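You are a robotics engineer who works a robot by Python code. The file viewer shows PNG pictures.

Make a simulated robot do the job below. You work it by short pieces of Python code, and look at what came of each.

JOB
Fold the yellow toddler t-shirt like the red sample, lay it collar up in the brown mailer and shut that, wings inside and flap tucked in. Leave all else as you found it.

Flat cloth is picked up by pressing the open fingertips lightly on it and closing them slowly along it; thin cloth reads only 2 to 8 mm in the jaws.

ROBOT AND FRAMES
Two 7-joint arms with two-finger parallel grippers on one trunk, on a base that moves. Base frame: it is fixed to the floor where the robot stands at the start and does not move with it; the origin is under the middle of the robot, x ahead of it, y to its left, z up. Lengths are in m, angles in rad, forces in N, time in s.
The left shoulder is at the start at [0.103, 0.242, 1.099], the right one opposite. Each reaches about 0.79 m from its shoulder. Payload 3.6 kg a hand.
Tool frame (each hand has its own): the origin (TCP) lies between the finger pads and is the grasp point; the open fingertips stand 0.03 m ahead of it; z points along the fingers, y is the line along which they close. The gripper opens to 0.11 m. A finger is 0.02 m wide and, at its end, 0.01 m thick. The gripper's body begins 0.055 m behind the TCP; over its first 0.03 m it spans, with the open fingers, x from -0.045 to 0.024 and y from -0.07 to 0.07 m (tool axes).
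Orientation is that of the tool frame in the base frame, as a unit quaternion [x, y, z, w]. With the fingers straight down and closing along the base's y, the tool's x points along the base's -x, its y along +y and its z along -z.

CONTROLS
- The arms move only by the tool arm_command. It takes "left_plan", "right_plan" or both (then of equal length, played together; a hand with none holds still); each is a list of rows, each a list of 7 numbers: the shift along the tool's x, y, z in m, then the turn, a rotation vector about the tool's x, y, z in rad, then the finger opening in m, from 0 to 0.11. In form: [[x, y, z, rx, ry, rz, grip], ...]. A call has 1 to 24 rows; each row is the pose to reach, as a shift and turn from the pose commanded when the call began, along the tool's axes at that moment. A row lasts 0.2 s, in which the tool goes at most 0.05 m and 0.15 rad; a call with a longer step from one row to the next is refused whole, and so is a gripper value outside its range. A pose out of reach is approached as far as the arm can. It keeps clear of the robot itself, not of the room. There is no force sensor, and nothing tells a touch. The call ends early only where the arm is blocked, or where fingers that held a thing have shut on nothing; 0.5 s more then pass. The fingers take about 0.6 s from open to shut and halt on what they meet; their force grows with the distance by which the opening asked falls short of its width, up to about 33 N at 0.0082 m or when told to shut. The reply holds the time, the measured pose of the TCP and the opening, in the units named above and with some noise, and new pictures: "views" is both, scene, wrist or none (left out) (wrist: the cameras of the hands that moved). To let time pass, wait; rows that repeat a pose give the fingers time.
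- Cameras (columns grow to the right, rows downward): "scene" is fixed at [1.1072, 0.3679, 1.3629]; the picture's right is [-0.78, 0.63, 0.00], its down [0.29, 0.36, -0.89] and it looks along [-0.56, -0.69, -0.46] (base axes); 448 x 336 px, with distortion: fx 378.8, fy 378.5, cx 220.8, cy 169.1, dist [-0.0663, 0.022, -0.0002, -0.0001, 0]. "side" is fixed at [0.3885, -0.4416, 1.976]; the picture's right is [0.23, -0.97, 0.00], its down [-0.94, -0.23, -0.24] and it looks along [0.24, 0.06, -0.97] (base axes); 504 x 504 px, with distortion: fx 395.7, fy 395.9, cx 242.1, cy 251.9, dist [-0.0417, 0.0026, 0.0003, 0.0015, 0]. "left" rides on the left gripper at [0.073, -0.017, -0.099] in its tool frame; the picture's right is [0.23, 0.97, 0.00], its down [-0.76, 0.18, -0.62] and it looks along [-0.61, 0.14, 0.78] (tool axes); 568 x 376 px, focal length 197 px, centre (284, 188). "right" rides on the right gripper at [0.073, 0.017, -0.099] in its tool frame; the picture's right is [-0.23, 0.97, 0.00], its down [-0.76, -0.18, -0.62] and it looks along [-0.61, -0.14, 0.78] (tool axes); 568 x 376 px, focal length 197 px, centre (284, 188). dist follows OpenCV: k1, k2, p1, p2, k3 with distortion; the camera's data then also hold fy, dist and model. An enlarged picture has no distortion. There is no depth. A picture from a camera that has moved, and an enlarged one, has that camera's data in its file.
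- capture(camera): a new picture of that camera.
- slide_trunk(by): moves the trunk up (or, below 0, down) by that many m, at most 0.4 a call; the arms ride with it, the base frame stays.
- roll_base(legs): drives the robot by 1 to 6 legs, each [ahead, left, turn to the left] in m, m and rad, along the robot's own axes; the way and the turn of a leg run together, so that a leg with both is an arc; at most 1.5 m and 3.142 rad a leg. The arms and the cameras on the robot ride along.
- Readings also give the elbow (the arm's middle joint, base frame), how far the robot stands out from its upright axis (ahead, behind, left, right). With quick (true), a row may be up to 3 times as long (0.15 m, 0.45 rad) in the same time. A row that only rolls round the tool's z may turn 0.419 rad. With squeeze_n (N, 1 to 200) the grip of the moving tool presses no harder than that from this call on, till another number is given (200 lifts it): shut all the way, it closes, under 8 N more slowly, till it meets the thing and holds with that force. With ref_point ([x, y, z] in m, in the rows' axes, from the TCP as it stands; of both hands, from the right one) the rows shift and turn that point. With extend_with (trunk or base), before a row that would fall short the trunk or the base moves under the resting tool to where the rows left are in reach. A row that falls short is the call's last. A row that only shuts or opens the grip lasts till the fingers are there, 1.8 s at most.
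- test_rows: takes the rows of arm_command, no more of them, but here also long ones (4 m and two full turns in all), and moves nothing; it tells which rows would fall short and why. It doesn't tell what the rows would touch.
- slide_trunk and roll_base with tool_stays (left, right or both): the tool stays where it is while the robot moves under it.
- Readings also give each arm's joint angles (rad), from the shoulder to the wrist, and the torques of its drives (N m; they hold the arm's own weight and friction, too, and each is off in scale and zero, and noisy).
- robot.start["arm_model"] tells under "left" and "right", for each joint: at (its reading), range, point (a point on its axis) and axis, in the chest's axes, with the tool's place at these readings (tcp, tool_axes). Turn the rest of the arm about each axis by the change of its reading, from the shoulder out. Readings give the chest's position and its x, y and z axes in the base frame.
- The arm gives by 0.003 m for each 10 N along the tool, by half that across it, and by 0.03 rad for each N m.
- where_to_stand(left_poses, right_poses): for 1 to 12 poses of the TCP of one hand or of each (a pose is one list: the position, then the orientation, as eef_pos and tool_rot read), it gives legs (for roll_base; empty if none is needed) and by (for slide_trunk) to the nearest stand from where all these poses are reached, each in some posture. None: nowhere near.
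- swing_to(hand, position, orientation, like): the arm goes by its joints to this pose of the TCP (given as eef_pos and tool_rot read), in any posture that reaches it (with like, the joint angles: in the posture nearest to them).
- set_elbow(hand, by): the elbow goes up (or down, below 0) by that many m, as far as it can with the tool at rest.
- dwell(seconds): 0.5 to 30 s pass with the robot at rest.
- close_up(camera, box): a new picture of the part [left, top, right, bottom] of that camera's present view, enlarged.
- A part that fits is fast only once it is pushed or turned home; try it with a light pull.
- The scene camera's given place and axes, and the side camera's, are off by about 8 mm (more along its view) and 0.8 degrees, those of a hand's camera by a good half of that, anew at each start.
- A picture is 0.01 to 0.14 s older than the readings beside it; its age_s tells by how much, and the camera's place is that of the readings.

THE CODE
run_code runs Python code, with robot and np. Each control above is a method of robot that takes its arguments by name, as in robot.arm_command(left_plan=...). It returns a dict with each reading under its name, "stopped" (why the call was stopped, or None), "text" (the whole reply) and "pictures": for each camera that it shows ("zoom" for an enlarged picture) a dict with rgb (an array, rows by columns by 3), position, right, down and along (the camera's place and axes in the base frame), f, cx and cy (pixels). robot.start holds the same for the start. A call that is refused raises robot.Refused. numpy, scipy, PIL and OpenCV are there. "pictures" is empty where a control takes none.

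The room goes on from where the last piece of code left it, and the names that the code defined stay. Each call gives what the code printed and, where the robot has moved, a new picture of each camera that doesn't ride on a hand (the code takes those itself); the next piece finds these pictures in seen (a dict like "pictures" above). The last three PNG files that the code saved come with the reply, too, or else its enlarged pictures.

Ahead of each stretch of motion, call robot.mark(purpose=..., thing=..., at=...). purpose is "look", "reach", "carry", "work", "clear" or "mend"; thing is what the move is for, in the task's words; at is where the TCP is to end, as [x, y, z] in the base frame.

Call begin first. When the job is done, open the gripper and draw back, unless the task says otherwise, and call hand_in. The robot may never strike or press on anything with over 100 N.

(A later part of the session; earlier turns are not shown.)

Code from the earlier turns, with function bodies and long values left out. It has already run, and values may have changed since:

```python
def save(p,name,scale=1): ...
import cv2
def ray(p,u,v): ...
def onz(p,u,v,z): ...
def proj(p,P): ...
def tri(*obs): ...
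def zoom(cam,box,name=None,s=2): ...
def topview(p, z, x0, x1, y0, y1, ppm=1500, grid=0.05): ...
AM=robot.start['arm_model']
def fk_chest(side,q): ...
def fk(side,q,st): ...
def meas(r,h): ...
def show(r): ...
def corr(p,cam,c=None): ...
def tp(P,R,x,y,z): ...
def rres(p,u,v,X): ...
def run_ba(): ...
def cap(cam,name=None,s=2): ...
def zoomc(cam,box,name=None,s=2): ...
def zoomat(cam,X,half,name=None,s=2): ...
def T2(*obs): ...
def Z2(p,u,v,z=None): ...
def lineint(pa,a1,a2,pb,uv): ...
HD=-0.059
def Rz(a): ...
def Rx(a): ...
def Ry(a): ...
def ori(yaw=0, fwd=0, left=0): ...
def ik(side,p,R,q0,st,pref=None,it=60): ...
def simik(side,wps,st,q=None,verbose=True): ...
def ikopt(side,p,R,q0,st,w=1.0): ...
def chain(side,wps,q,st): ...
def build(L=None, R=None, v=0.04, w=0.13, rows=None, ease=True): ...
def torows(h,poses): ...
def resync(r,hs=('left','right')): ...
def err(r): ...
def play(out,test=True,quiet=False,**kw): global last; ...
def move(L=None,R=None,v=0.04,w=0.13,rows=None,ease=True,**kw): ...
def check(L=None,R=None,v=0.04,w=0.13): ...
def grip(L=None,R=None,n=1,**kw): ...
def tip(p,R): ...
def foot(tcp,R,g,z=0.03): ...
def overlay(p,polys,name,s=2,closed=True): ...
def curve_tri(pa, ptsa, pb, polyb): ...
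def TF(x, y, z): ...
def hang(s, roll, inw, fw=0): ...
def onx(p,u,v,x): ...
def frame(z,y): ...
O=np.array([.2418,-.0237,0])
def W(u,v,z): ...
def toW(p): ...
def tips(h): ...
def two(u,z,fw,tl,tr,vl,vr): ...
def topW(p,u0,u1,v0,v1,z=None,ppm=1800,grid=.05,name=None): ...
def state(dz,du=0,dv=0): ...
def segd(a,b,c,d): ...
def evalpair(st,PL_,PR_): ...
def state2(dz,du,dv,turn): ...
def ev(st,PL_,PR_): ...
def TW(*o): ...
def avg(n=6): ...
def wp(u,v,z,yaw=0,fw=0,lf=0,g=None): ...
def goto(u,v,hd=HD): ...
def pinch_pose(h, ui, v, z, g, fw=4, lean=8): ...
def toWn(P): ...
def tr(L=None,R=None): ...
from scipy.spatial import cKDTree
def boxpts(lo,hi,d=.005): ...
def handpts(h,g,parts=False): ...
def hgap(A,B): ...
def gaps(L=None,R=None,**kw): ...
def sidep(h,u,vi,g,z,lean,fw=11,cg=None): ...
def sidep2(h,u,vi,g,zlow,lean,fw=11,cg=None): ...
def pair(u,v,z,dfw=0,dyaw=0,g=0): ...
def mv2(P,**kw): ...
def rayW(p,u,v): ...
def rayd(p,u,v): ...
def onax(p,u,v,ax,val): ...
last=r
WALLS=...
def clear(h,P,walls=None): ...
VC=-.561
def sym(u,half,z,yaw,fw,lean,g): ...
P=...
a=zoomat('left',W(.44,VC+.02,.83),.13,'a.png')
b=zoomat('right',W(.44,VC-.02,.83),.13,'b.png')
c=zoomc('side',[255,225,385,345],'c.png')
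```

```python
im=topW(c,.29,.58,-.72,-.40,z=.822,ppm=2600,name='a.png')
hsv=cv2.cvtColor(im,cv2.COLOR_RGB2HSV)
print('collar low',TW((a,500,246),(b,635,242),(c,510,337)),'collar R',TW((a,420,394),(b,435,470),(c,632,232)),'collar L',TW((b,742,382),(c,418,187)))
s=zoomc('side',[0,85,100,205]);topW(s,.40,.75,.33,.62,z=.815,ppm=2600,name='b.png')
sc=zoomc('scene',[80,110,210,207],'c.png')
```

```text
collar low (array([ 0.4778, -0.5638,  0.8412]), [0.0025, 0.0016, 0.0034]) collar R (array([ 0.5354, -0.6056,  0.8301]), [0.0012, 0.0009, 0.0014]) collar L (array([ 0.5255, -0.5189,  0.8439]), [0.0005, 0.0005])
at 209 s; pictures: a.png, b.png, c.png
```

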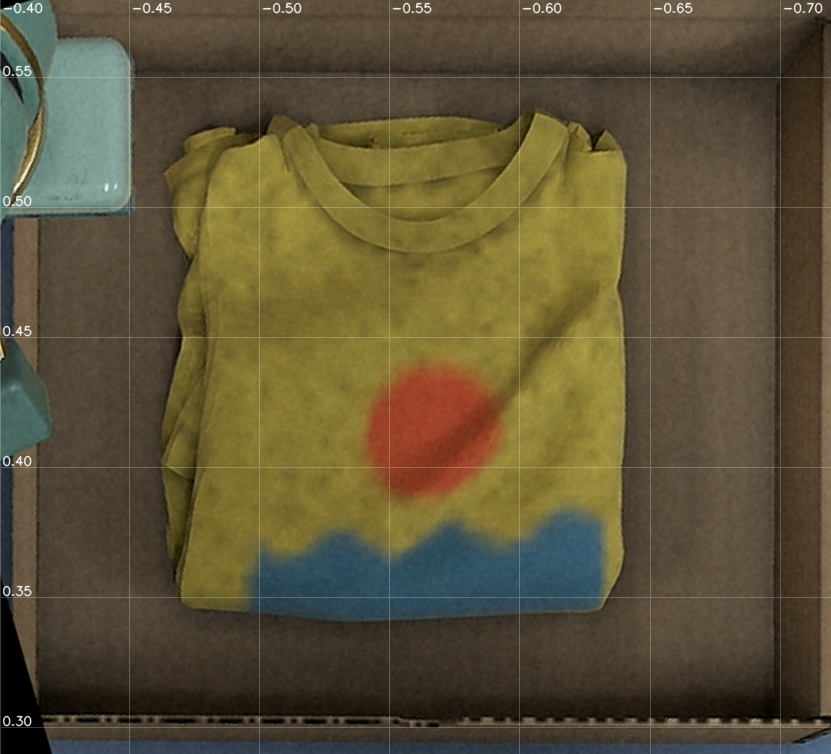

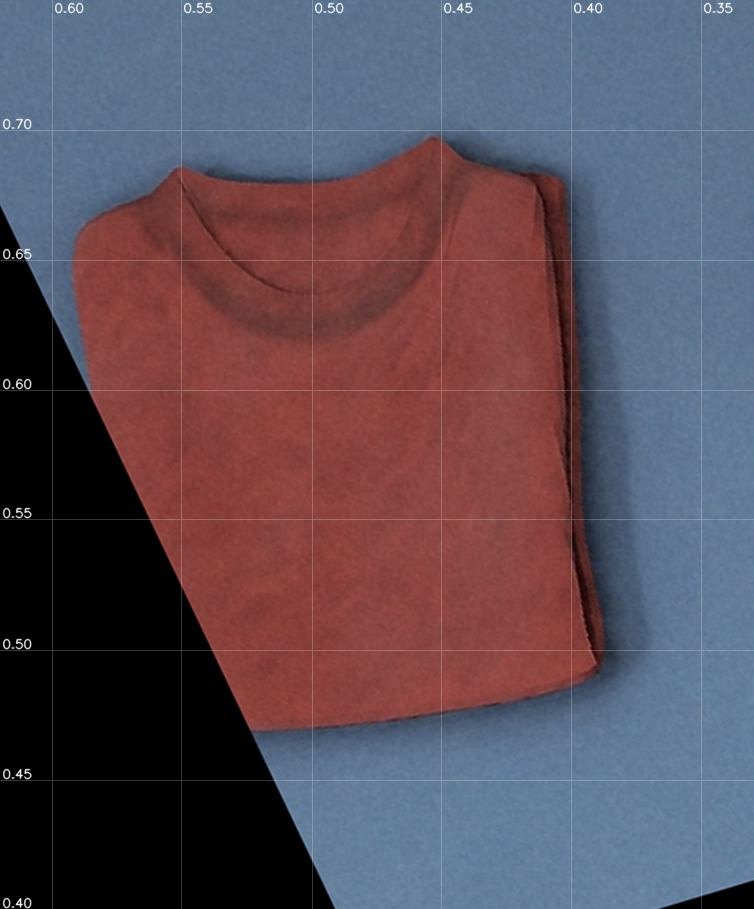

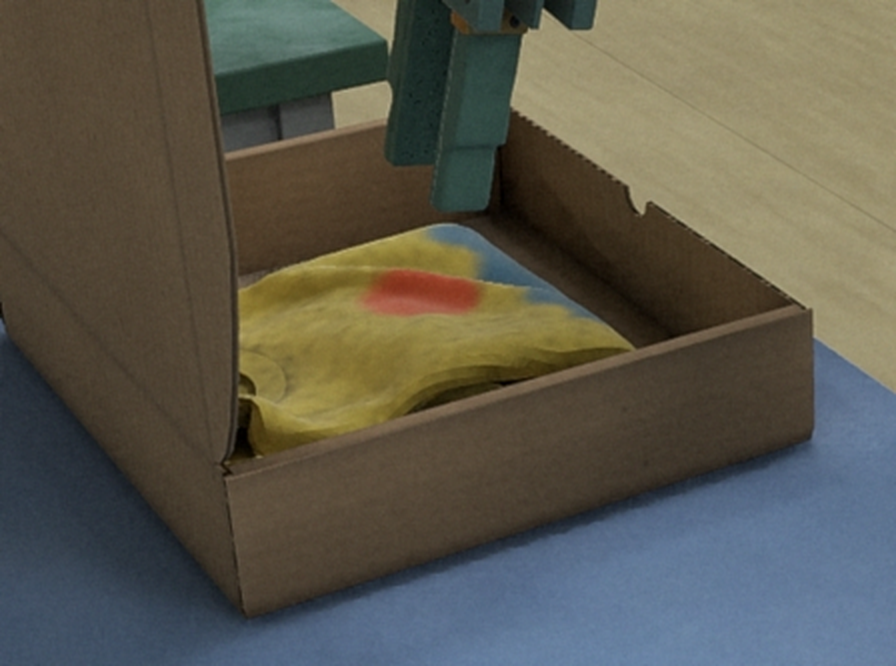

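```python
def redc(p):
    im=p['rgb'].astype(float);m=(im[...,0]>1.7*im[...,1])&(im[...,0]>110)
    m=cv2.morphologyEx(m.astype(np.uint8),cv2.MORPH_OPEN,np.ones((3,3),np.uint8))
    n,lab,st,ce=cv2.connectedComponentsWithStats(m);k=1+np.argmax(st[1:,4]);return (ce[k]+.5)*2
al=cap('left');br=cap('right')
print(redc(c),redc(sc));print('sun',TW((c,*redc(c)),(sc,*redc(sc))))
def stereo(p,q,u0,u1,v0,v1,zs=np.arange(.805,.865,.002),ppm=700,win=15):
    S=[]
    for z in zs:
        A=topW(p,u0,u1,v0,v1,z=z,ppm=ppm,grid=9).astype(np.float32);B=topW(q,u0,u1,v0,v1,z=z,ppm=ppm,grid=9).astype(np.float32)
        f=lambda X:(lambda Y:Y-cv2.GaussianBlur(Y,(0,0),4))(np.log(X+10))
        A,B=f(A),f(B);bl=lambda X:cv2.blur(X,(win,win)).sum(-1)
        S.append(bl(A*B)/np.sqrt(bl(A*A)*bl(B*B)+1e-9))
    S=np.array(S);return zs[S.argmax(0)],S.max(0)
Z,Q=stereo(c,sc,.33,.55,-.66,-.45)
np.set_printoptions(linewidth=200)
print(np.where(Q>.5,((Z-.803)*1000).round(),-1).astype(int)[4::10,4::10])
Z,Q=stereo(a,b,.33,.55,-.66,-.45)
print(np.where(Q>.5,((Z-.803)*1000).round(),-1).astype(int)[4::10,4::10])
```

```text
[457.2662116 506.6016134] [422.33882353 292.12941176]
sun (array([ 0.4096, -0.5637,  0.8405]), [0.0002, 0.0002])
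[[-1 -1 -1 -1 36 34 -1 -1 34 34 -1 -1 34 34 34]
 [-1 -1 -1 52 -1 -1 -1 -1 -1 -1 -1 -1 -1 -1 -1]
 [-1 -1 -1 -1 -1 -1 -1 -1 -1 -1 -1 -1 -1 -1 -1]
 [-1 -1 -1 -1 -1 -1 -1 -1 -1 -1 -1 -1 -1 -1 -1]
 [-1 -1 -1 -1 26 24 -1 -1 -1 -1 -1 -1 -1 -1 -1]
 [-1 -1 -1 -1 -1 -1 -1 -1 -1 -1 -1 -1 -1 -1 -1]
 [-1 -1 28 -1 -1 -1 -1 -1 -1 -1 -1 -1 -1 -1 -1]
 [-1 -1 -1 -1 -1 -1 -1 -1 -1 32 -1 -1 -1 32 -1]
 [-1 -1 -1 44 -1 -1 38 -1 -1 34 -1 -1 30 32 -1]
 [-1 -1 -1 -1 -1 -1 -1 -1 34 38 -1 36 34 34 -1]
 [-1 -1 -1 -1 -1 -1 -1 34 34 36 18 -1 34 34 -1]
 [-1 -1 -1 -1 -1 -1 34 34 -1 36 36 38 36 36 -1]
 [-1 -1 36 -1 38 38 34 32 32 34 36 -1 36 36 -1]
 [26 -1 -1 -1 -1 -1 -1 -1 -1 -1 -1 -1 -1 -1 -1]
 [-1 -1 -1 -1 -1 22 22 22 22 22 22 22 -1 -1 -1]]
[[20 52 42 42 42 42 42  8 18 40 40 40 40 20 38]
 [-1 -1 46 58 60 60 42  8 40 52 54 54 58 46 36]
 [-1 -1 -1 -1 -1 -1 -1 16 16 20 -1 -1 24 -1 22]
 [18 -1 -1 38 -1 -1 22 16 16 20 20 20 24 -1 22]
 [-1 -1 -1 26 26 24 22 22 22 22 22 20 26 50 22]
 [-1 -1 52 -1 -1 26 26 24 26 26 -1 -1 -1 50 50]
 [-1 -1 -1 -1 -1 -1 -1 -1 32 30 -1 -1 24 -1 -1]
 [-1 -1 -1 -1 -1 -1 -1 40 16 54 -1 -1 -1 -1 -1]
 [-1 -1 -1 -1 -1 -1 -1 -1 -1 -1 -1 -1 -1 -1 -1]
 [-1 -1 -1 -1 -1 -1  2 22 48  4 -1 -1 -1 -1 -1]
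 [-1 -1 -1 -1 -1 -1 -1 -1 -1 -1 -1 -1 -1 -1 -1]
 [-1 -1 -1 -1 -1 -1 -1 -1 -1 -1 -1 -1 -1 -1 -1]
 [-1 -1 -1 -1 -1 -1 -1 -1 -1 -1 -1 -1 -1 -1 -1]
 [-1 -1 -1 -1 -1 -1 -1 -1 -1 -1 -1 -1 -1 -1 -1]
 [-1 -1 -1 -1 -1 -1 -1 -1 -1 -1 -1 -1 -1 -1 -1]]
at 209 s; pictures: none, as the robot has not moved
```

```python
def sym2(u,half,z,yaw,fw,lean,g,vc=-.555): return [wp(u,vc+half,z,-yaw,fw,-lean,g),wp(u,vc-half,z,yaw,fw,lean,g)]
P=[sym2(.462,.105,.925,55,4,5,.065),sym2(.460,.064,.868,90,0,4,.084),sym2(.460,.061,.835,90,0,4,.084),sym2(.460,.060,.8125,90,0,4,.084)]
P2=[sym2(.451,.060,.8125,90,0,4,.11)]
o=build([p[0] for p in P],[p[1] for p in P])
print(np.round([hgap(x,y) for x,y in zip(o['left'],o['right'])],3));print([min(clear('left',x).values()) for x in o['left']],[min(clear('right',x).values()) for x in o['right']])
print(tr([p[0] for p in P+P2],[p[1] for p in P+P2]))
overlay(c,foot(*P[-1][0])+foot(*P[-1][1])+foot(*P2[0][0])+foot(*P2[0][1]),'a.png')
```

```text
[0.187 0.174 0.161 0.148 0.135 0.124 0.114 0.106 0.1   0.087 0.069 0.057 0.045 0.039 0.037]
[0.057, 0.056, 0.054, 0.053, 0.046, 0.04, 0.035, 0.03, 0.027, 0.025, 0.025, 0.026, 0.027, 0.027, 0.027] [0.057, 0.055, 0.054, 0.053, 0.046, 0.04, 0.034, 0.03, 0.027, 0.026, 0.025, 0.026, 0.027, 0.027, 0.027]
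every row is in reach
at 209 s; pictures: scene, side, a.png
```

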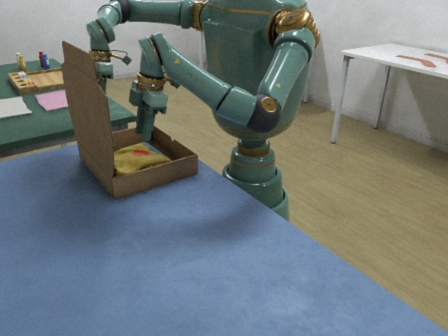

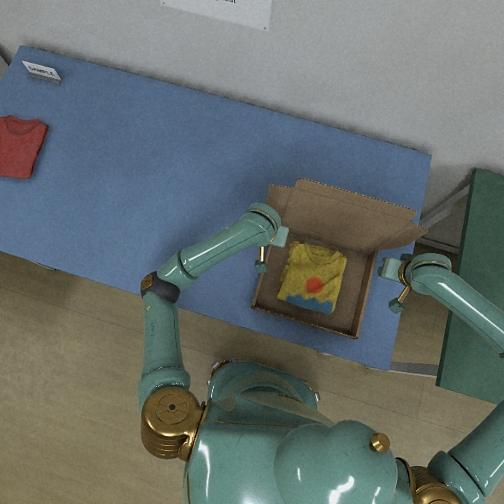

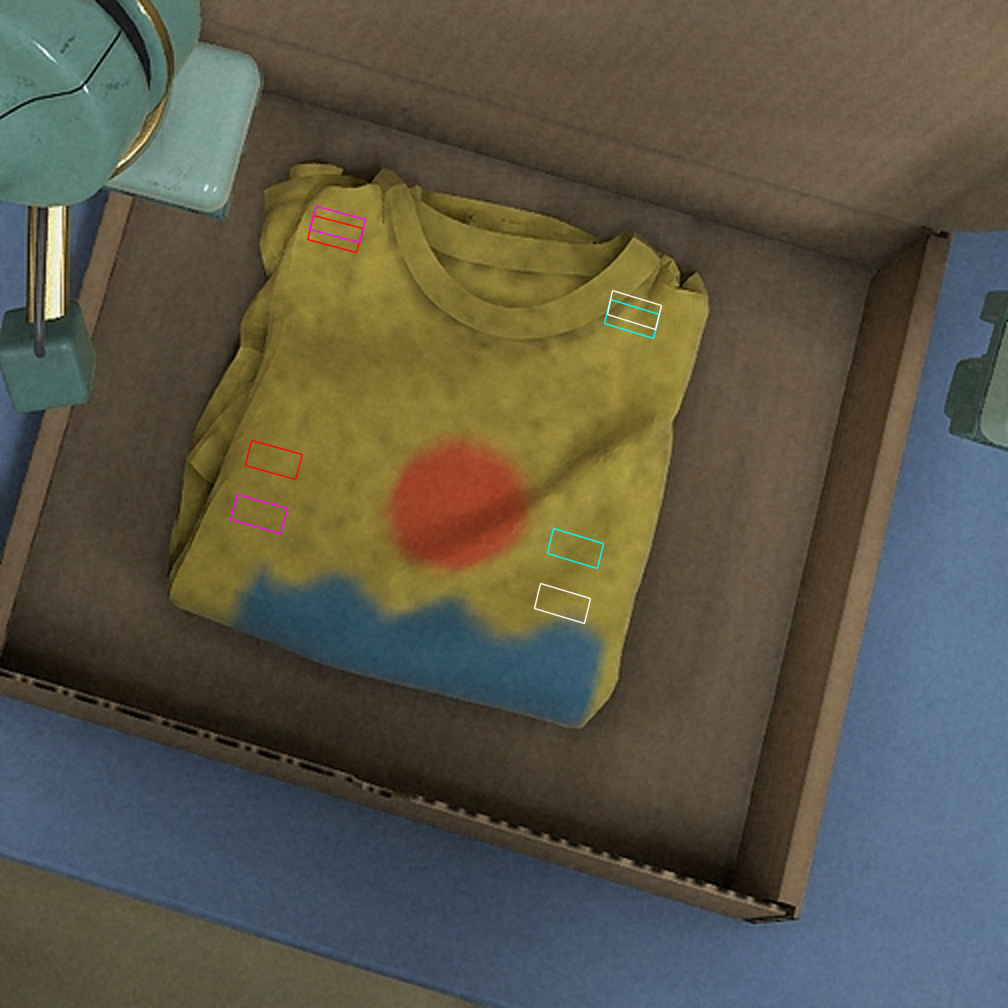

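```python
robot.mark(purpose='work',thing='yellow t-shirt, smooth it flat in the mailer',at=[float(x) for x in P[-1][0][0]])
P=[sym2(.462,.105,.925,55,4,5,.065),sym2(.460,.064,.868,90,0,4,.086),sym2(.459,.061,.835,90,-.5,4,.086),sym2(.459,.060,.8125,90,-.7,4,.086)]
r=mv2(P,v=[.035,.03,.018,.01])
r=mv2([sym2(.449,.060,.8125,90,-.7,4,.11)],rows=5,ease=False)
a=zoomat('left',W(.44,VC+.04,.82),.11,'a.png');b=zoomat('right',W(.44,VC-.04,.82),.11,'b.png');c=zoomc('side',[255,225,385,345],'c.png')
```

```text
t 212.9 rows 18
left at [ 0.6719 -0.5428  0.8443] d(mm) [0.6 0.  1.9] dR [-0.001  0.003 -0.003] open 0.0861 q [ 0.88  0.15 -0.78  1.35  1.46 -2.22 -0.04] tau [11.45, -2.11, 2.53, 3.1]
right at [ 0.664  -0.666   0.8435] d(mm) [0.  0.8 1.1] dR [ 0.    -0.004 -0.001] open 0.0861 q [ 1.38  0.25 -1.63  1.27  1.8  -1.54 -0.08] tau [14.36, -1.36, 5.78, 1.05]
t 214.3 rows 5
left at [ 0.6628 -0.5418  0.8444] d(mm) [1.5 0.4 2. ] dR [-0.003 -0.001  0.004] open 0.1096 q [ 0.86  0.17 -0.79  1.4   1.47 -2.23  0.  ] tau [9.8, -1.19, 2.57, 3.5]
right at [ 0.6543 -0.6663  0.8435] d(mm) [ 0.3 -0.1  1.1] dR [ 0.003 -0.005 -0.001] open 0.1098 q [ 1.38  0.27 -1.64  1.33  1.79 -1.54 -0.04] tau [14.36, -0.95, 5.42, 1.25]
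at 214 s; pictures: scene, side, a.png, b.png, c.png
```

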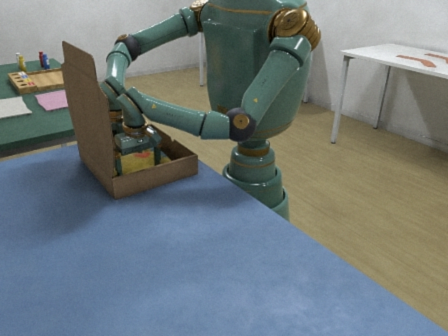

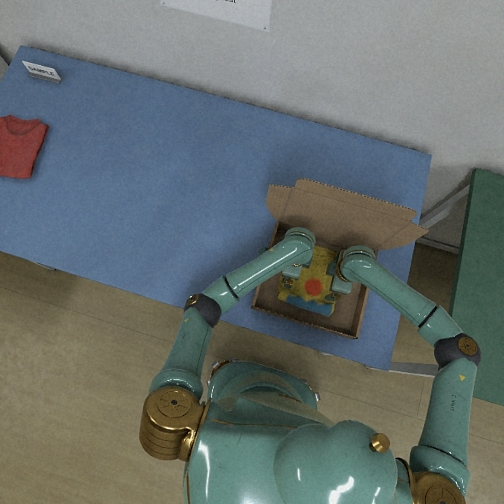

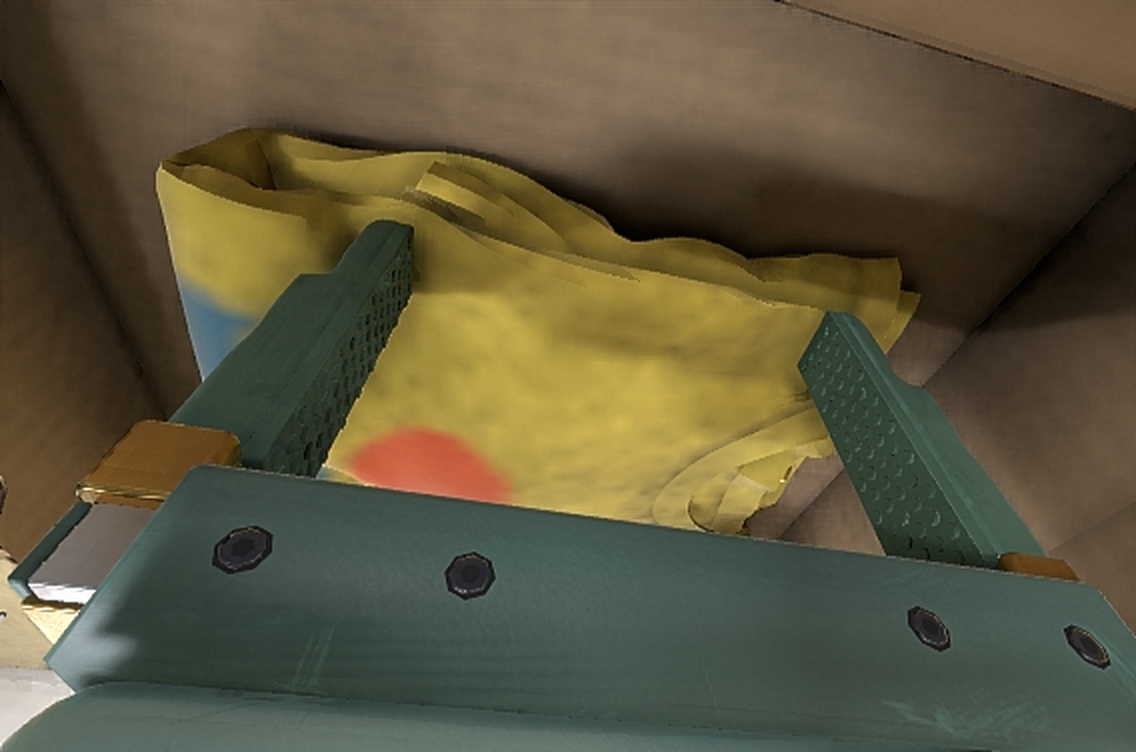

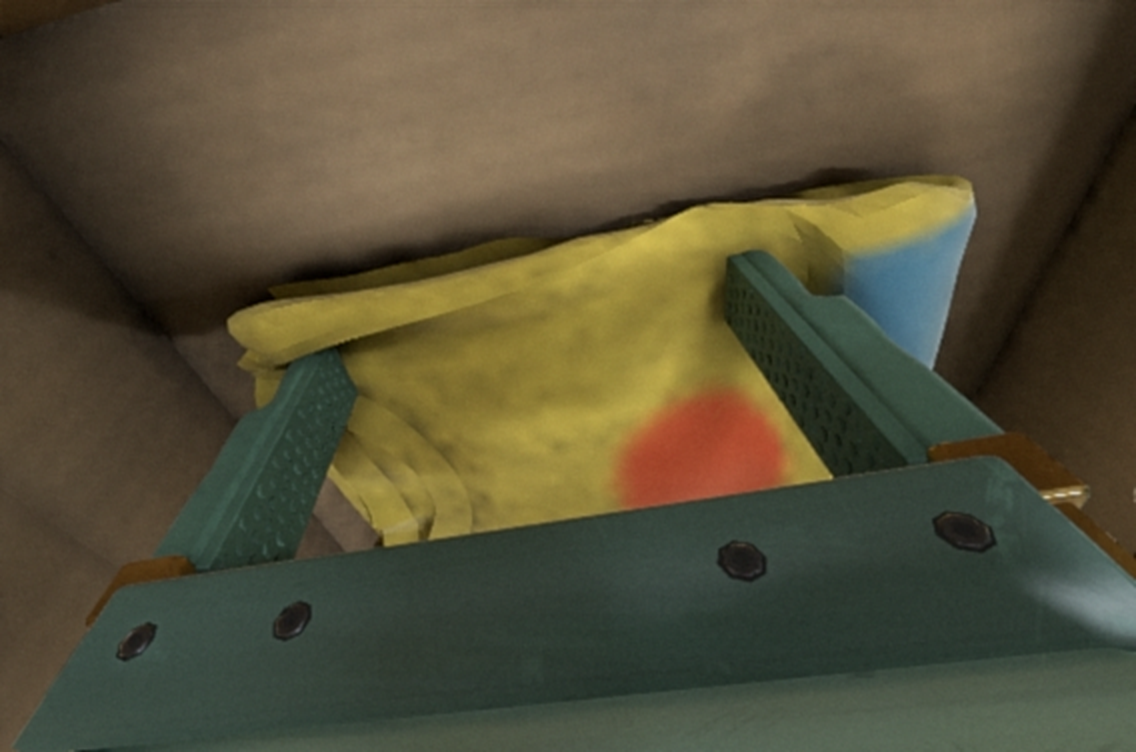

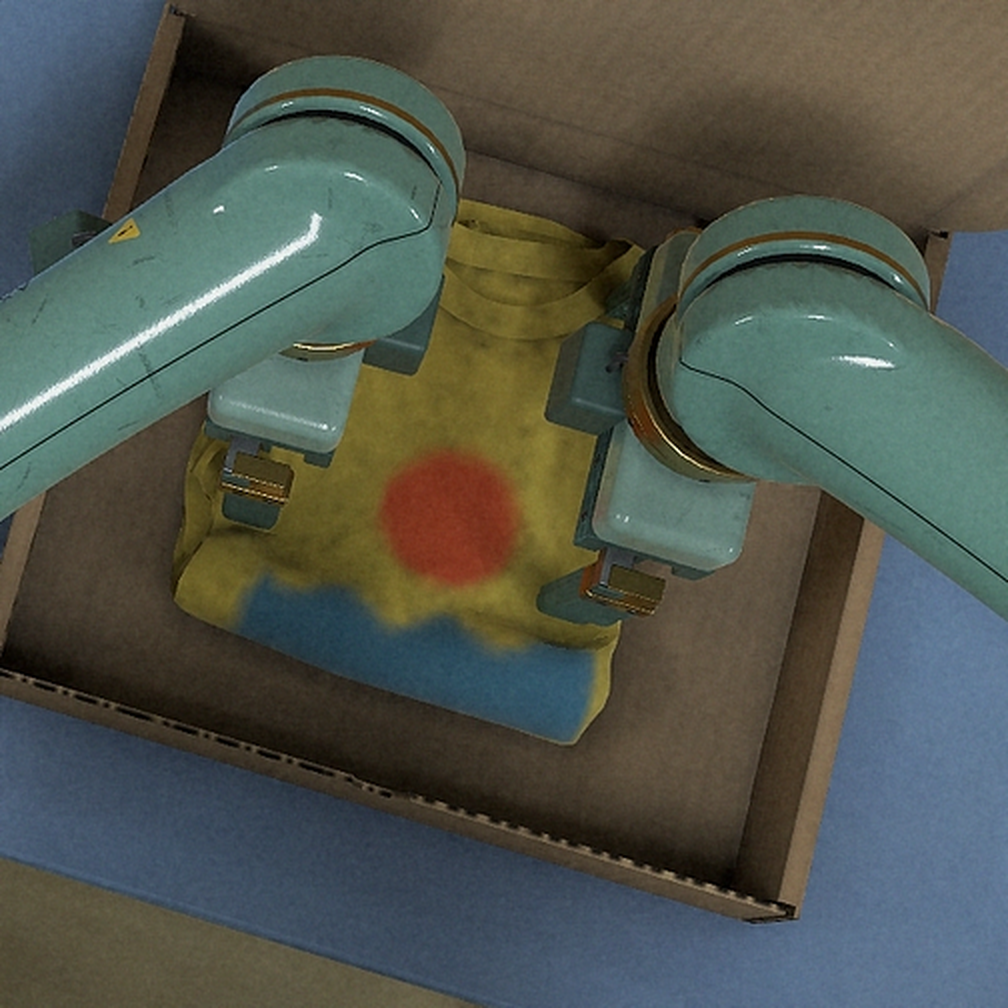

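```python
HZ=.863;LL=.259
HU={'left':.5612,'right':.5595};CV={'left':-.4195,'right':-.7035}
def lidax(th):
    t=np.radians(th);return np.array([-np.cos(t),0,np.sin(t)]),np.array([-np.sin(t),0,-np.cos(t)])
def fork(h,al,lam=30,r=.028,s=.212,th=90,g=.007,t=0,back=0):
    es,en=lidax(th);eo=np.array([0,1. if h=='left' else -1,0]);a_=np.radians(al);l=np.radians(lam)
    er=np.cos(a_)*eo+np.sin(a_)*en;eout=np.sin(a_)*eo-np.cos(a_)*en
    z=-np.cos(l)*es-np.sin(l)*er;x=np.cos(l)*er-np.sin(l)*es
    R=Rz(HD)@np.stack([x,np.cross(z,x),z],1)
    T=np.array([HU[h],CV[h],HZ])+s*es+r*er+t*eout-back*z
    return (tip(W(*T),R),R,g)
def fk2(*a,**k): return [fork(h,*a,**k) for h in('left','right')]
def lidclear(h,P,th=90,ph=0):
    # least distance of the hand (no fingers / fingers) to lid and flap
    Pp=handpts(h,P[2],True);es,en=lidax(th);o={}
    f=np.radians(ph);ef=np.cos(f)*es+np.sin(f)*en;H=np.array([.5605,0,HZ])
    S=[H+s*es+[0,v,0] for s in np.linspace(0,LL,53) for v in np.linspace(-.7035,-.4195,58)]+[H+LL*es+s*ef+[0,v,0] for s in np.linspace(0,.058,13) for v in np.linspace(-.697,-.426,55)]
    T=cKDTree(S)
    for k,Q in Pp.items(): o[k]=round(float(T.query((P[0]+Q@P[1].T-O)@Rz(-HD).T)[0].min()),3)
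    return min(o.values()),min(o,key=o.get)
UP=[sym2(.449,.062,.85,90,0,4,.10),sym2(.452,.10,.94,90,0,10,.07),sym(.485,.20,1.07,90,0,22,.045),sym(.535,.212,1.128,90,0,29,.04),fk2(0,g=.04,back=.06)]
ROLL=[fk2(0,g=.03)]+[fk2(al) for al in(0,30,60,90,110,125)]
print(tr([p[0] for p in UP+ROLL],[p[1] for p in UP+ROLL]))
for p in UP+ROLL: print(lidclear('left',p[0]),lidclear('right',p[1]),round(hgap(*p),3))
simik('left',[p[0] for p in UP+ROLL],last);simik('right',[p[1] for p in UP+ROLL],last);print(AM['left']['range'])
```

```text
every row is in reach
(0.042, 'rail') (0.042, 'rail') 0.041
(0.039, 'rail') (0.039, 'rail') 0.141
(0.065, 'tip+1') (0.065, 'tip-1') 0.38
(0.063, 'tip+1') (0.062, 'tip-1') 0.407
(0.054, 'tip+1') (0.054, 'tip-1') 0.383
(0.024, 'tip-1') (0.024, 'tip-1') 0.323
(0.02, 'tip+1') (0.02, 'tip+1') 0.323
(0.019, 'tip-1') (0.02, 'tip+1') 0.3
(0.019, 'tip+1') (0.021, 'tip+1') 0.212
(0.019, 'tip+1') (0.02, 'tip+1') 0.144
(0.013, 'tip-1') (0.015, 'tip+1') 0.064
(0.001, 'rail') (0.002, 'rail') 0.002
left [ 0.661 -0.54   0.88 ] q [ 0.91  0.19 -0.79  1.48  1.61 -2.36  0.14] err 0.000 elbow [ 0.47 -0.32  1.  ]
left [ 0.666 -0.499  0.97 ] q [ 1.05  0.38 -0.76  1.64  2.01 -2.47  0.3 ] err 0.000 elbow [ 0.49 -0.27  1.04]
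left [ 0.705 -0.401  1.098] q [ 1.3   0.6  -0.64  1.49  2.44 -2.52  0.19] err 0.000 elbow [ 0.5  -0.2   1.12]
left [ 0.756 -0.389  1.154] q [ 1.49  0.5  -0.61  1.1   2.5  -2.6   0.06] err 0.000 elbow [ 0.52 -0.23  1.17]
left [ 0.782 -0.403  1.153] q [ 1.54  0.39 -0.54  0.9   2.36 -2.6  -0.05] err 0.000 elbow [ 0.54 -0.27  1.18]
left [ 0.78  -0.433  1.101] q [ 1.39  0.33 -0.48  1.    2.19 -2.5  -0.11] err 0.000 elbow [ 0.53 -0.28  1.14]
left [ 0.78  -0.433  1.101] q [ 1.39  0.33 -0.48  1.    2.19 -2.5  -0.11] err 0.000 elbow [ 0.53 -0.28  1.14]
left [ 0.758 -0.437  1.101] q [ 1.23  0.46 -0.5   1.47  1.96 -2.25  0.41] err 0.000 elbow [ 0.51 -0.24  1.09]
left [ 0.741 -0.452  1.101] q [ 1.21  0.5  -0.63  1.72  1.75 -2.2   1.05] err 0.000 elbow [ 0.5  -0.23  1.09]
left [ 0.734 -0.473  1.101] q [ 1.34  0.46 -0.87  1.76  1.7  -2.35  1.8 ] err 0.000 elbow [ 0.52 -0.25  1.12]
left [ 0.736 -0.488  1.101] q [ 1.48  0.39 -1.07  1.66  1.8  -2.48  2.3 ] err 0.000 elbow [ 0.53 -0.27  1.15]
left [ 0.741 -0.498  1.101] q [ 1.6   0.32 -1.22  1.53  1.92 -2.54  2.62] err 0.000 elbow [ 0.54 -0.3   1.18]
right [ 0.654 -0.668  0.88 ] q [ 1.45  0.3  -1.63  1.41  1.86 -1.6   0.02] err 0.000 elbow [ 0.49 -0.91  1.12]
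right [ 0.654 -0.709  0.97 ] q [ 1.58  0.49 -1.54  1.58  2.05 -1.66 -0.  ] err 0.000 elbow [ 0.48 -0.97  1.17]
right [ 0.68  -0.823  1.098] q [ 1.72  0.75 -1.38  1.46  2.44 -1.85 -0.26] err 0.000 elbow [ 0.43 -1.04  1.21]
right [ 0.729 -0.841  1.154] q [ 1.8   0.62 -1.33  1.06  2.62 -2.01 -0.39] err 0.000 elbow [ 0.46 -1.01  1.24]
right [ 0.755 -0.832  1.153] q [ 1.81  0.5  -1.32  0.86  2.62 -2.03 -0.46] err 0.000 elbow [ 0.47 -0.98  1.24]
right [ 0.756 -0.802  1.101] q [ 1.7   0.5  -1.32  0.96  2.49 -1.87 -0.5 ] err 0.000 elbow [ 0.48 -0.97  1.21]
right [ 0.756 -0.802  1.101] q [ 1.7   0.5  -1.32  0.96  2.49 -1.87 -0.5 ] err 0.000 elbow [ 0.48 -0.97  1.21]
right [ 0.735 -0.795  1.101] q [ 1.73  0.7  -1.42  1.44  2.17 -1.48  0.1 ] err 0.000 elbow [ 0.44 -1.03  1.22]
right [ 0.72  -0.778  1.101] q [ 1.85  0.72 -1.58  1.7   1.85 -1.39  0.88] err 0.000 elbow [ 0.44 -1.03  1.24]
right [ 0.716 -0.756  1.101] q [ 1.98  0.56 -1.74  1.73  1.77 -1.56  1.67] err 0.000 elbow [ 0.46 -0.99  1.28]
right [ 0.719 -0.742  1.101] q [ 2.05  0.4  -1.85  1.63  1.87 -1.69  2.09] err 0.000 elbow [ 0.47 -0.94  1.3 ]
right [ 0.725 -0.732  1.101] q [ 2.09  0.27 -1.92  1.49  2.   -1.77  2.34] err 0.000 elbow [ 0.48 -0.91  1.31]
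[[-1.15192, 2.96706], [-0.40143, 2.56563], [-2.56563, 2.56563], [0.03491, 2.51327], [-2.86234, 2.86234], [-2.86234, 2.86234], [-3.00197, 3.00197]]
at 214 s; pictures: scene, side
```

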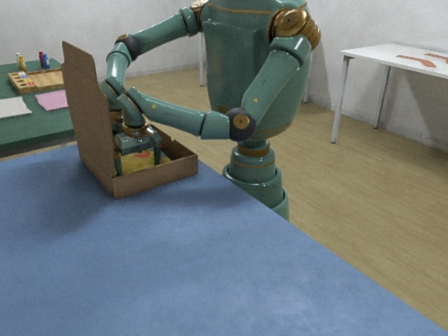

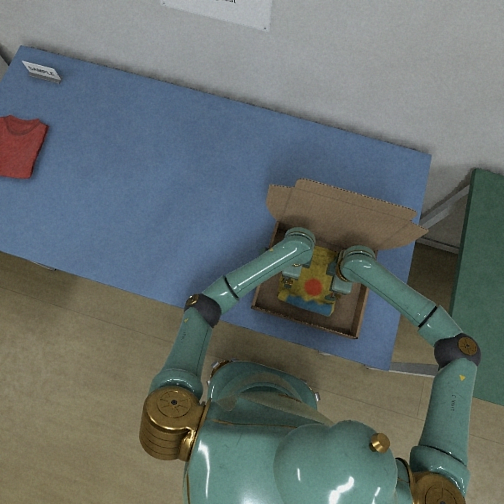

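```python
robot.mark(purpose='reach',thing='brown mailer, both wings',at=[float(x) for x in fork('left',0)[0]])
UP=[sym2(.449,.062,.85,90,0,4,.108),sym2(.452,.10,.94,90,0,10,.075),sym(.485,.195,1.065,90,0,22,.045),sym(.53,.208,1.124,90,0,29,.04),fk2(0,g=.04,back=.056)]
r=mv2(UP,v=[.02,.036,.042,.035,.022])
def wingpoly(h,al,th=90):
    es,en=lidax(th);eo=np.array([0,1. if h=='left' else -1,0]);a_=np.radians(al);er=np.cos(a_)*eo+np.sin(a_)*en
    return np.array([W(*(np.array([HU[h],CV[h],HZ])+s*es+w*er)) for s,w in((0,0),(.003,.008),(.035,.029),(.073,.043),(.116,.052),(.14,.054),(.235,.054),(.259,0))])
a=zoomat('left',W(.561,-.39,1.09),.06);overlay(a,[wingpoly('left',0)],'a.png')
b=zoomat('right',W(.56,-.735,1.09),.06);overlay(b,[wingpoly('right',0)],'b.png')
c=zoomc('side',[255,225,385,345]);topW(c,.29,.58,-.72,-.40,z=.822,ppm=2600,name='c.png')
```

```text
t 217.7 rows 14
left at [ 0.7816 -0.4041  1.1495] d(mm) [0.1 0.6 0. ] dR [ 0.001 -0.001 -0.004] open 0.0397 q [ 1.57  0.44 -0.69  0.92  2.39 -2.46 -0.14] tau [17.14, 0.63, 4.63, 3.31]
right at [ 0.7548 -0.8294  1.1493] d(mm) [ 0.1  0.4 -0.2] dR [ 0.004  0.004 -0.001] open 0.0397 q [ 1.81  0.51 -1.34  0.88  2.62 -2.02 -0.46] tau [17.28, -0.42, 5.47, 0.79]
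at 218 s; pictures: scene, side, a.png, b.png, c.png
```

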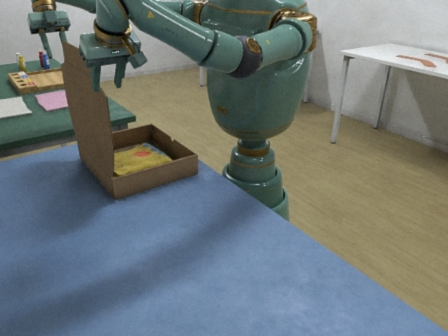

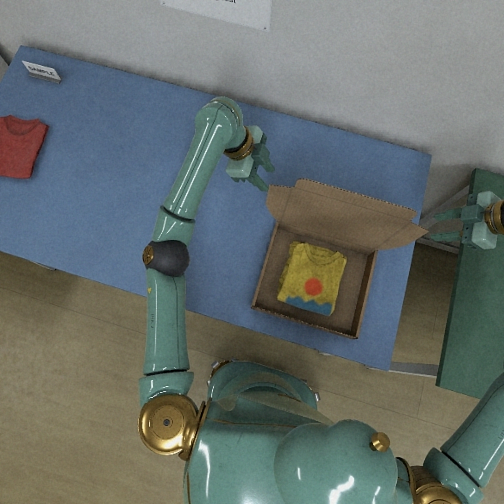

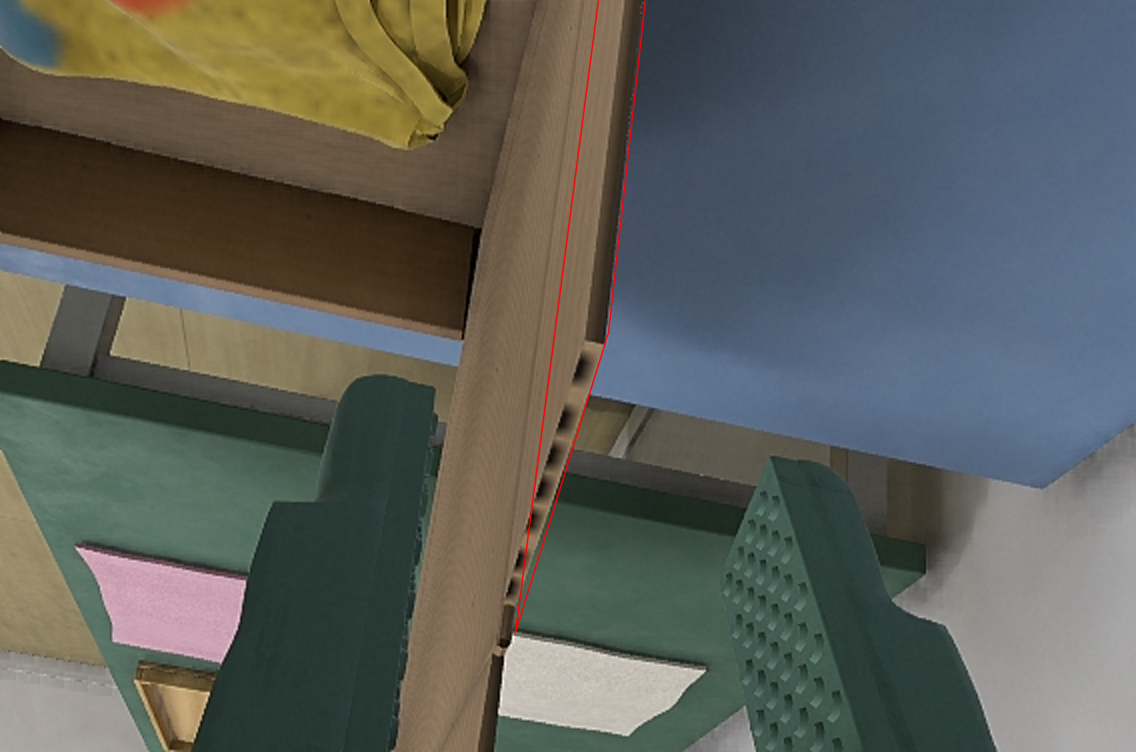

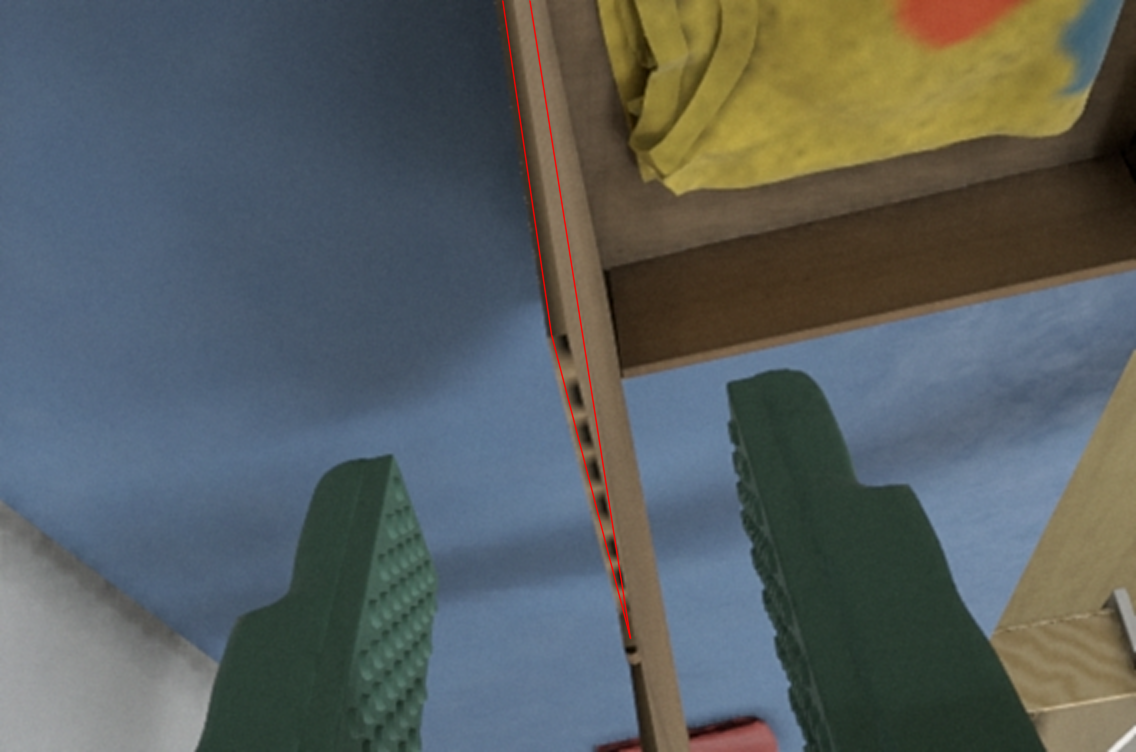

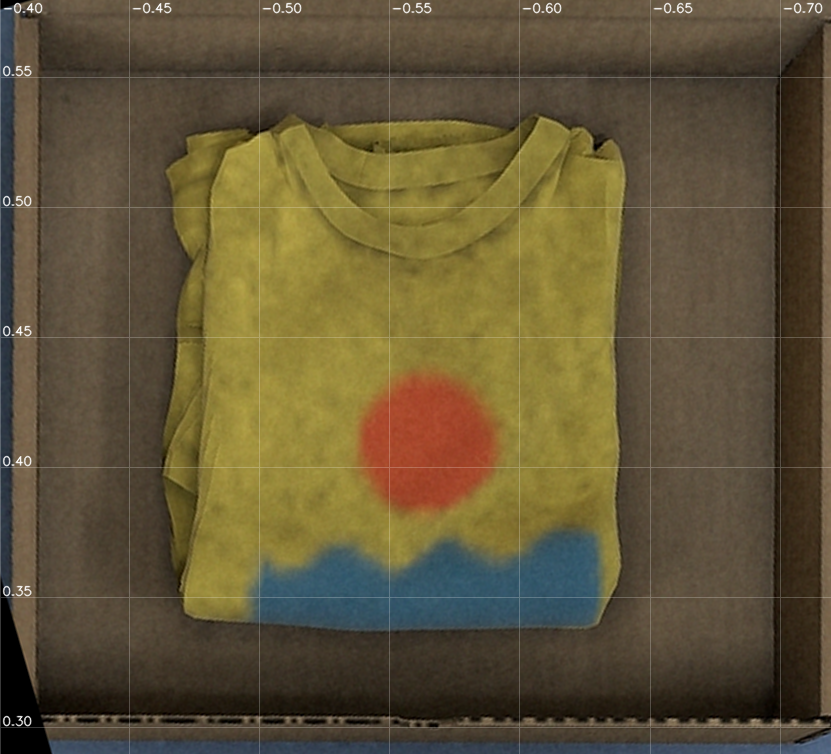

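```python
HU={'left':.560,'right':.5585}
r=mv2([fk2(0,g=.03,back=.02),fk2(0,g=.007)],v=[.02,.008],quiet=True)
robot.mark(purpose='work',thing='brown mailer, fold both wings in',at=[float(x) for x in fork('left',112)[0]])
r=mv2([fk2(al) for al in(15,30,45,60)],w=.11)
a=zoomat('left',W(.55,-.41,1.08),.06);overlay(a,[wingpoly('left',60)],'a.png')
b=zoomat('right',W(.55,-.71,1.08),.06);overlay(b,[wingpoly('right',60)],'b.png')
c=zoomc('side',[240,160,440,360],'c.png')
```

```text
t 221.8 rows 10
left at [ 0.7404 -0.4498  1.1   ] d(mm) [ 0.2  2.  -1. ] dR [-0.001 -0.004  0.003] open 0.0082 q [ 1.32  0.62 -0.81  1.74  1.76 -2.    1.02] tau [14.57, -0.25, 6.71, 2.63]
right at [ 0.7193 -0.7785  1.1007] d(mm) [-0.1 -0.3 -0.3] dR [ 0.001 -0.002  0.001] open 0.008 q [ 1.86  0.72 -1.58  1.71  1.85 -1.39  0.89] tau [15.2, -1.93, 7.81, 0.19]
at 222 s; pictures: scene, side, a.png, b.png, c.png
```

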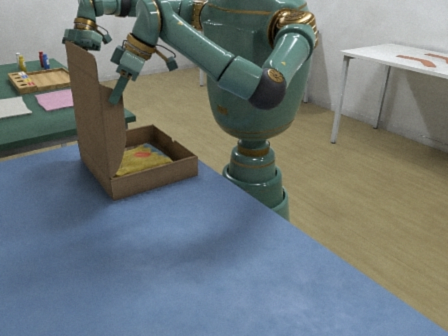

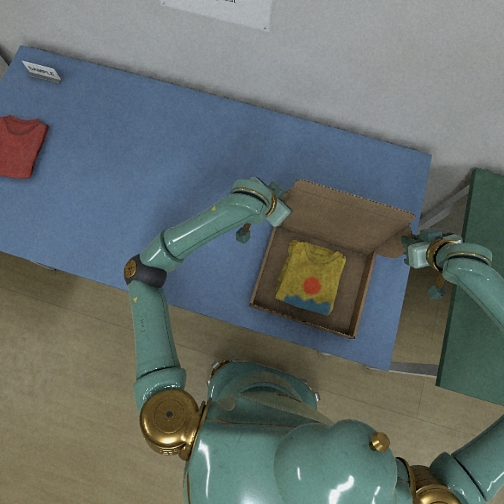

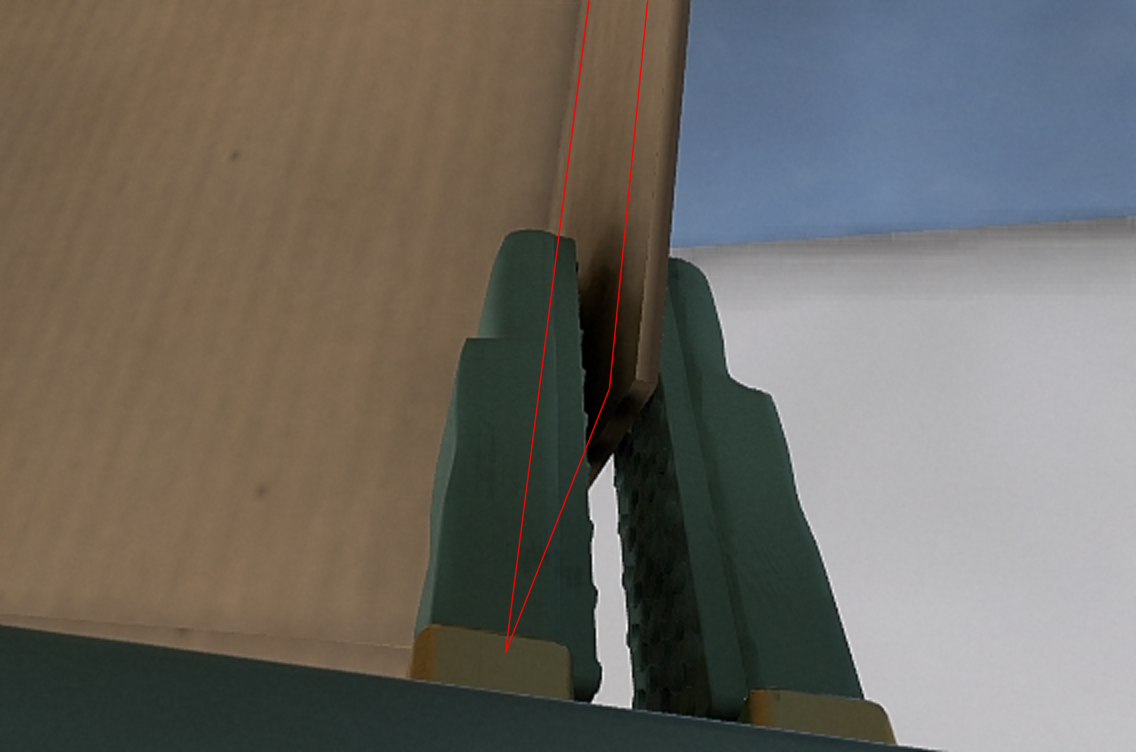

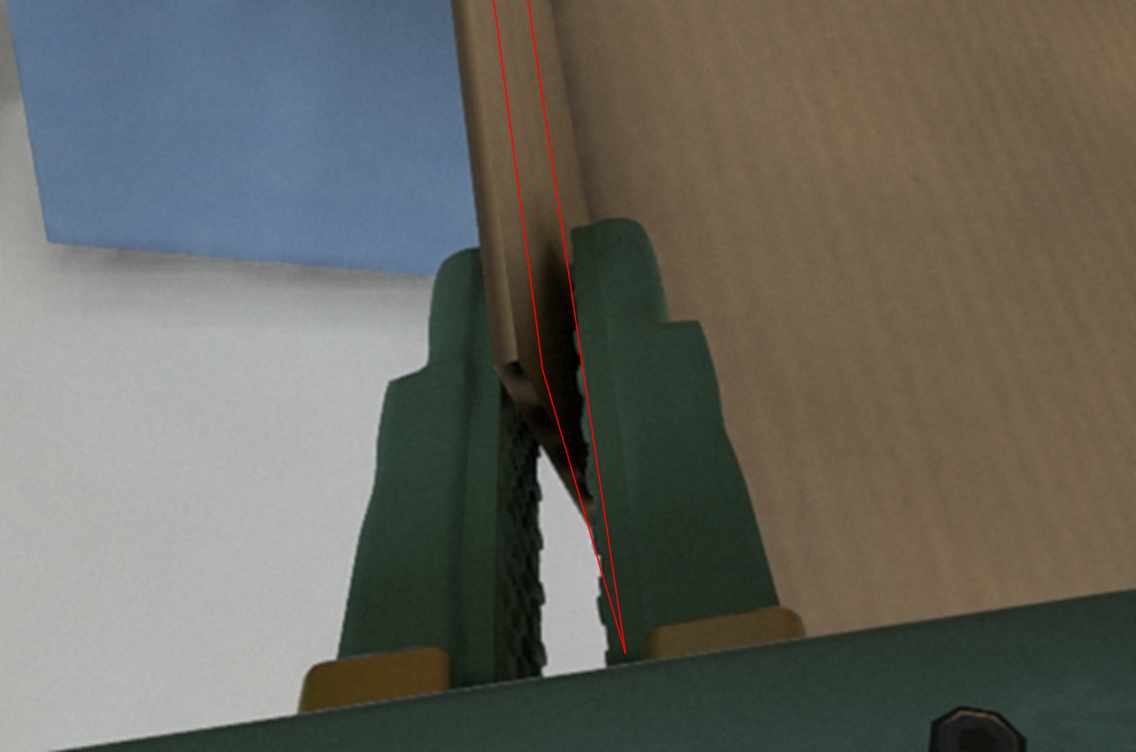

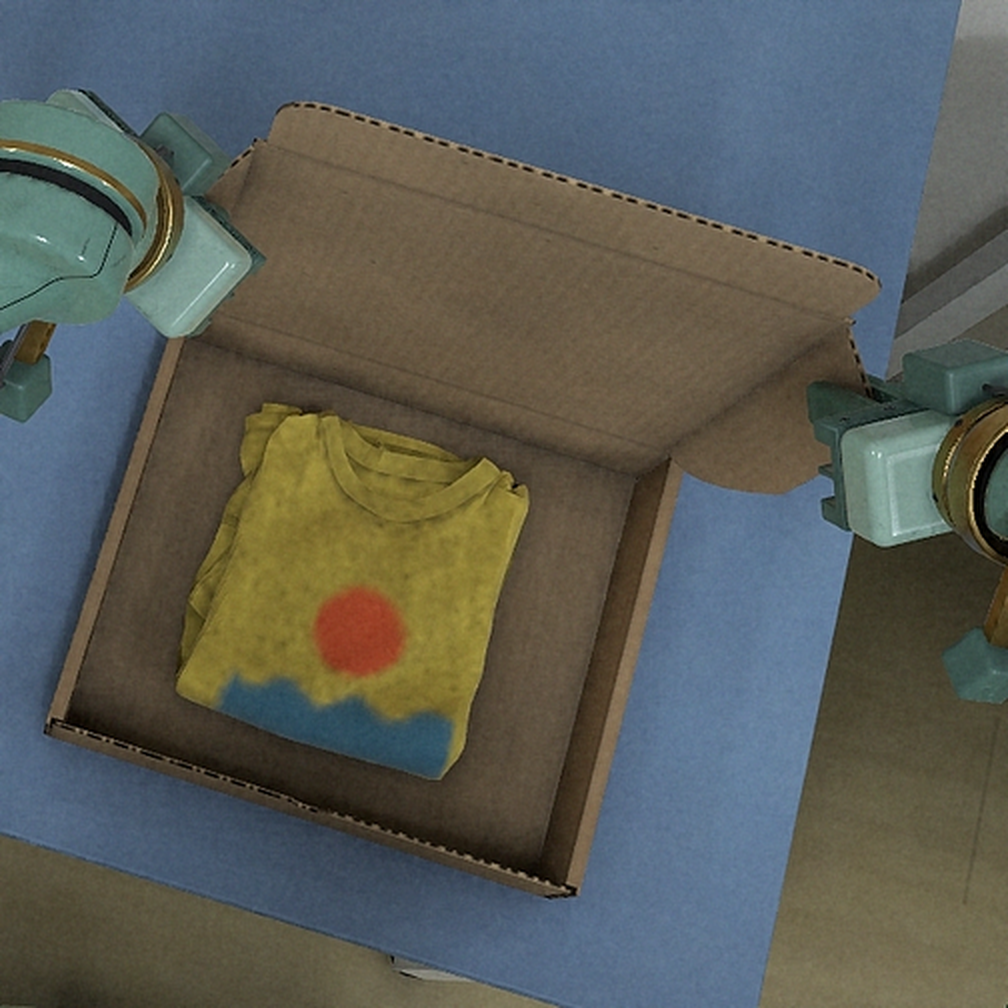

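```python
sc=zoomc('scene',[20,30,240,195],'b.png')
sc2=zoomc('scene',[70,120,210,225],'a.png')
print('rim',[onax(c,*p,2,.864)[:2] for p in((45,733),(577,895),(682,460))])
def wingang(p,h,uv,cuv=None):
    # angle of the wing from its tip pixel, lid upright
    o,d=rayd(p,*uv);X=o+d*(1.098-o[2])/d[2];return X.round(4)
print(wingang(a,'left',(647,386)),wingang(b,'right',(508,364)))
print(last['left_joint torques'],last['right_joint torques'])
```

```text
rim [array([ 0.2965, -0.3993]), array([ 0.2949, -0.7052]), array([ 0.5542, -0.7097])]
[ 0.513 -0.388  1.098] [ 0.5108 -0.7348  1.098 ]
[14.57, -0.25, 6.71, 2.63, 0.26, 0.94, 0.14] [15.2, -1.93, 7.81, 0.19, -0.14, 0.72, 0.13]
at 222 s; pictures: b.png, a.png
```

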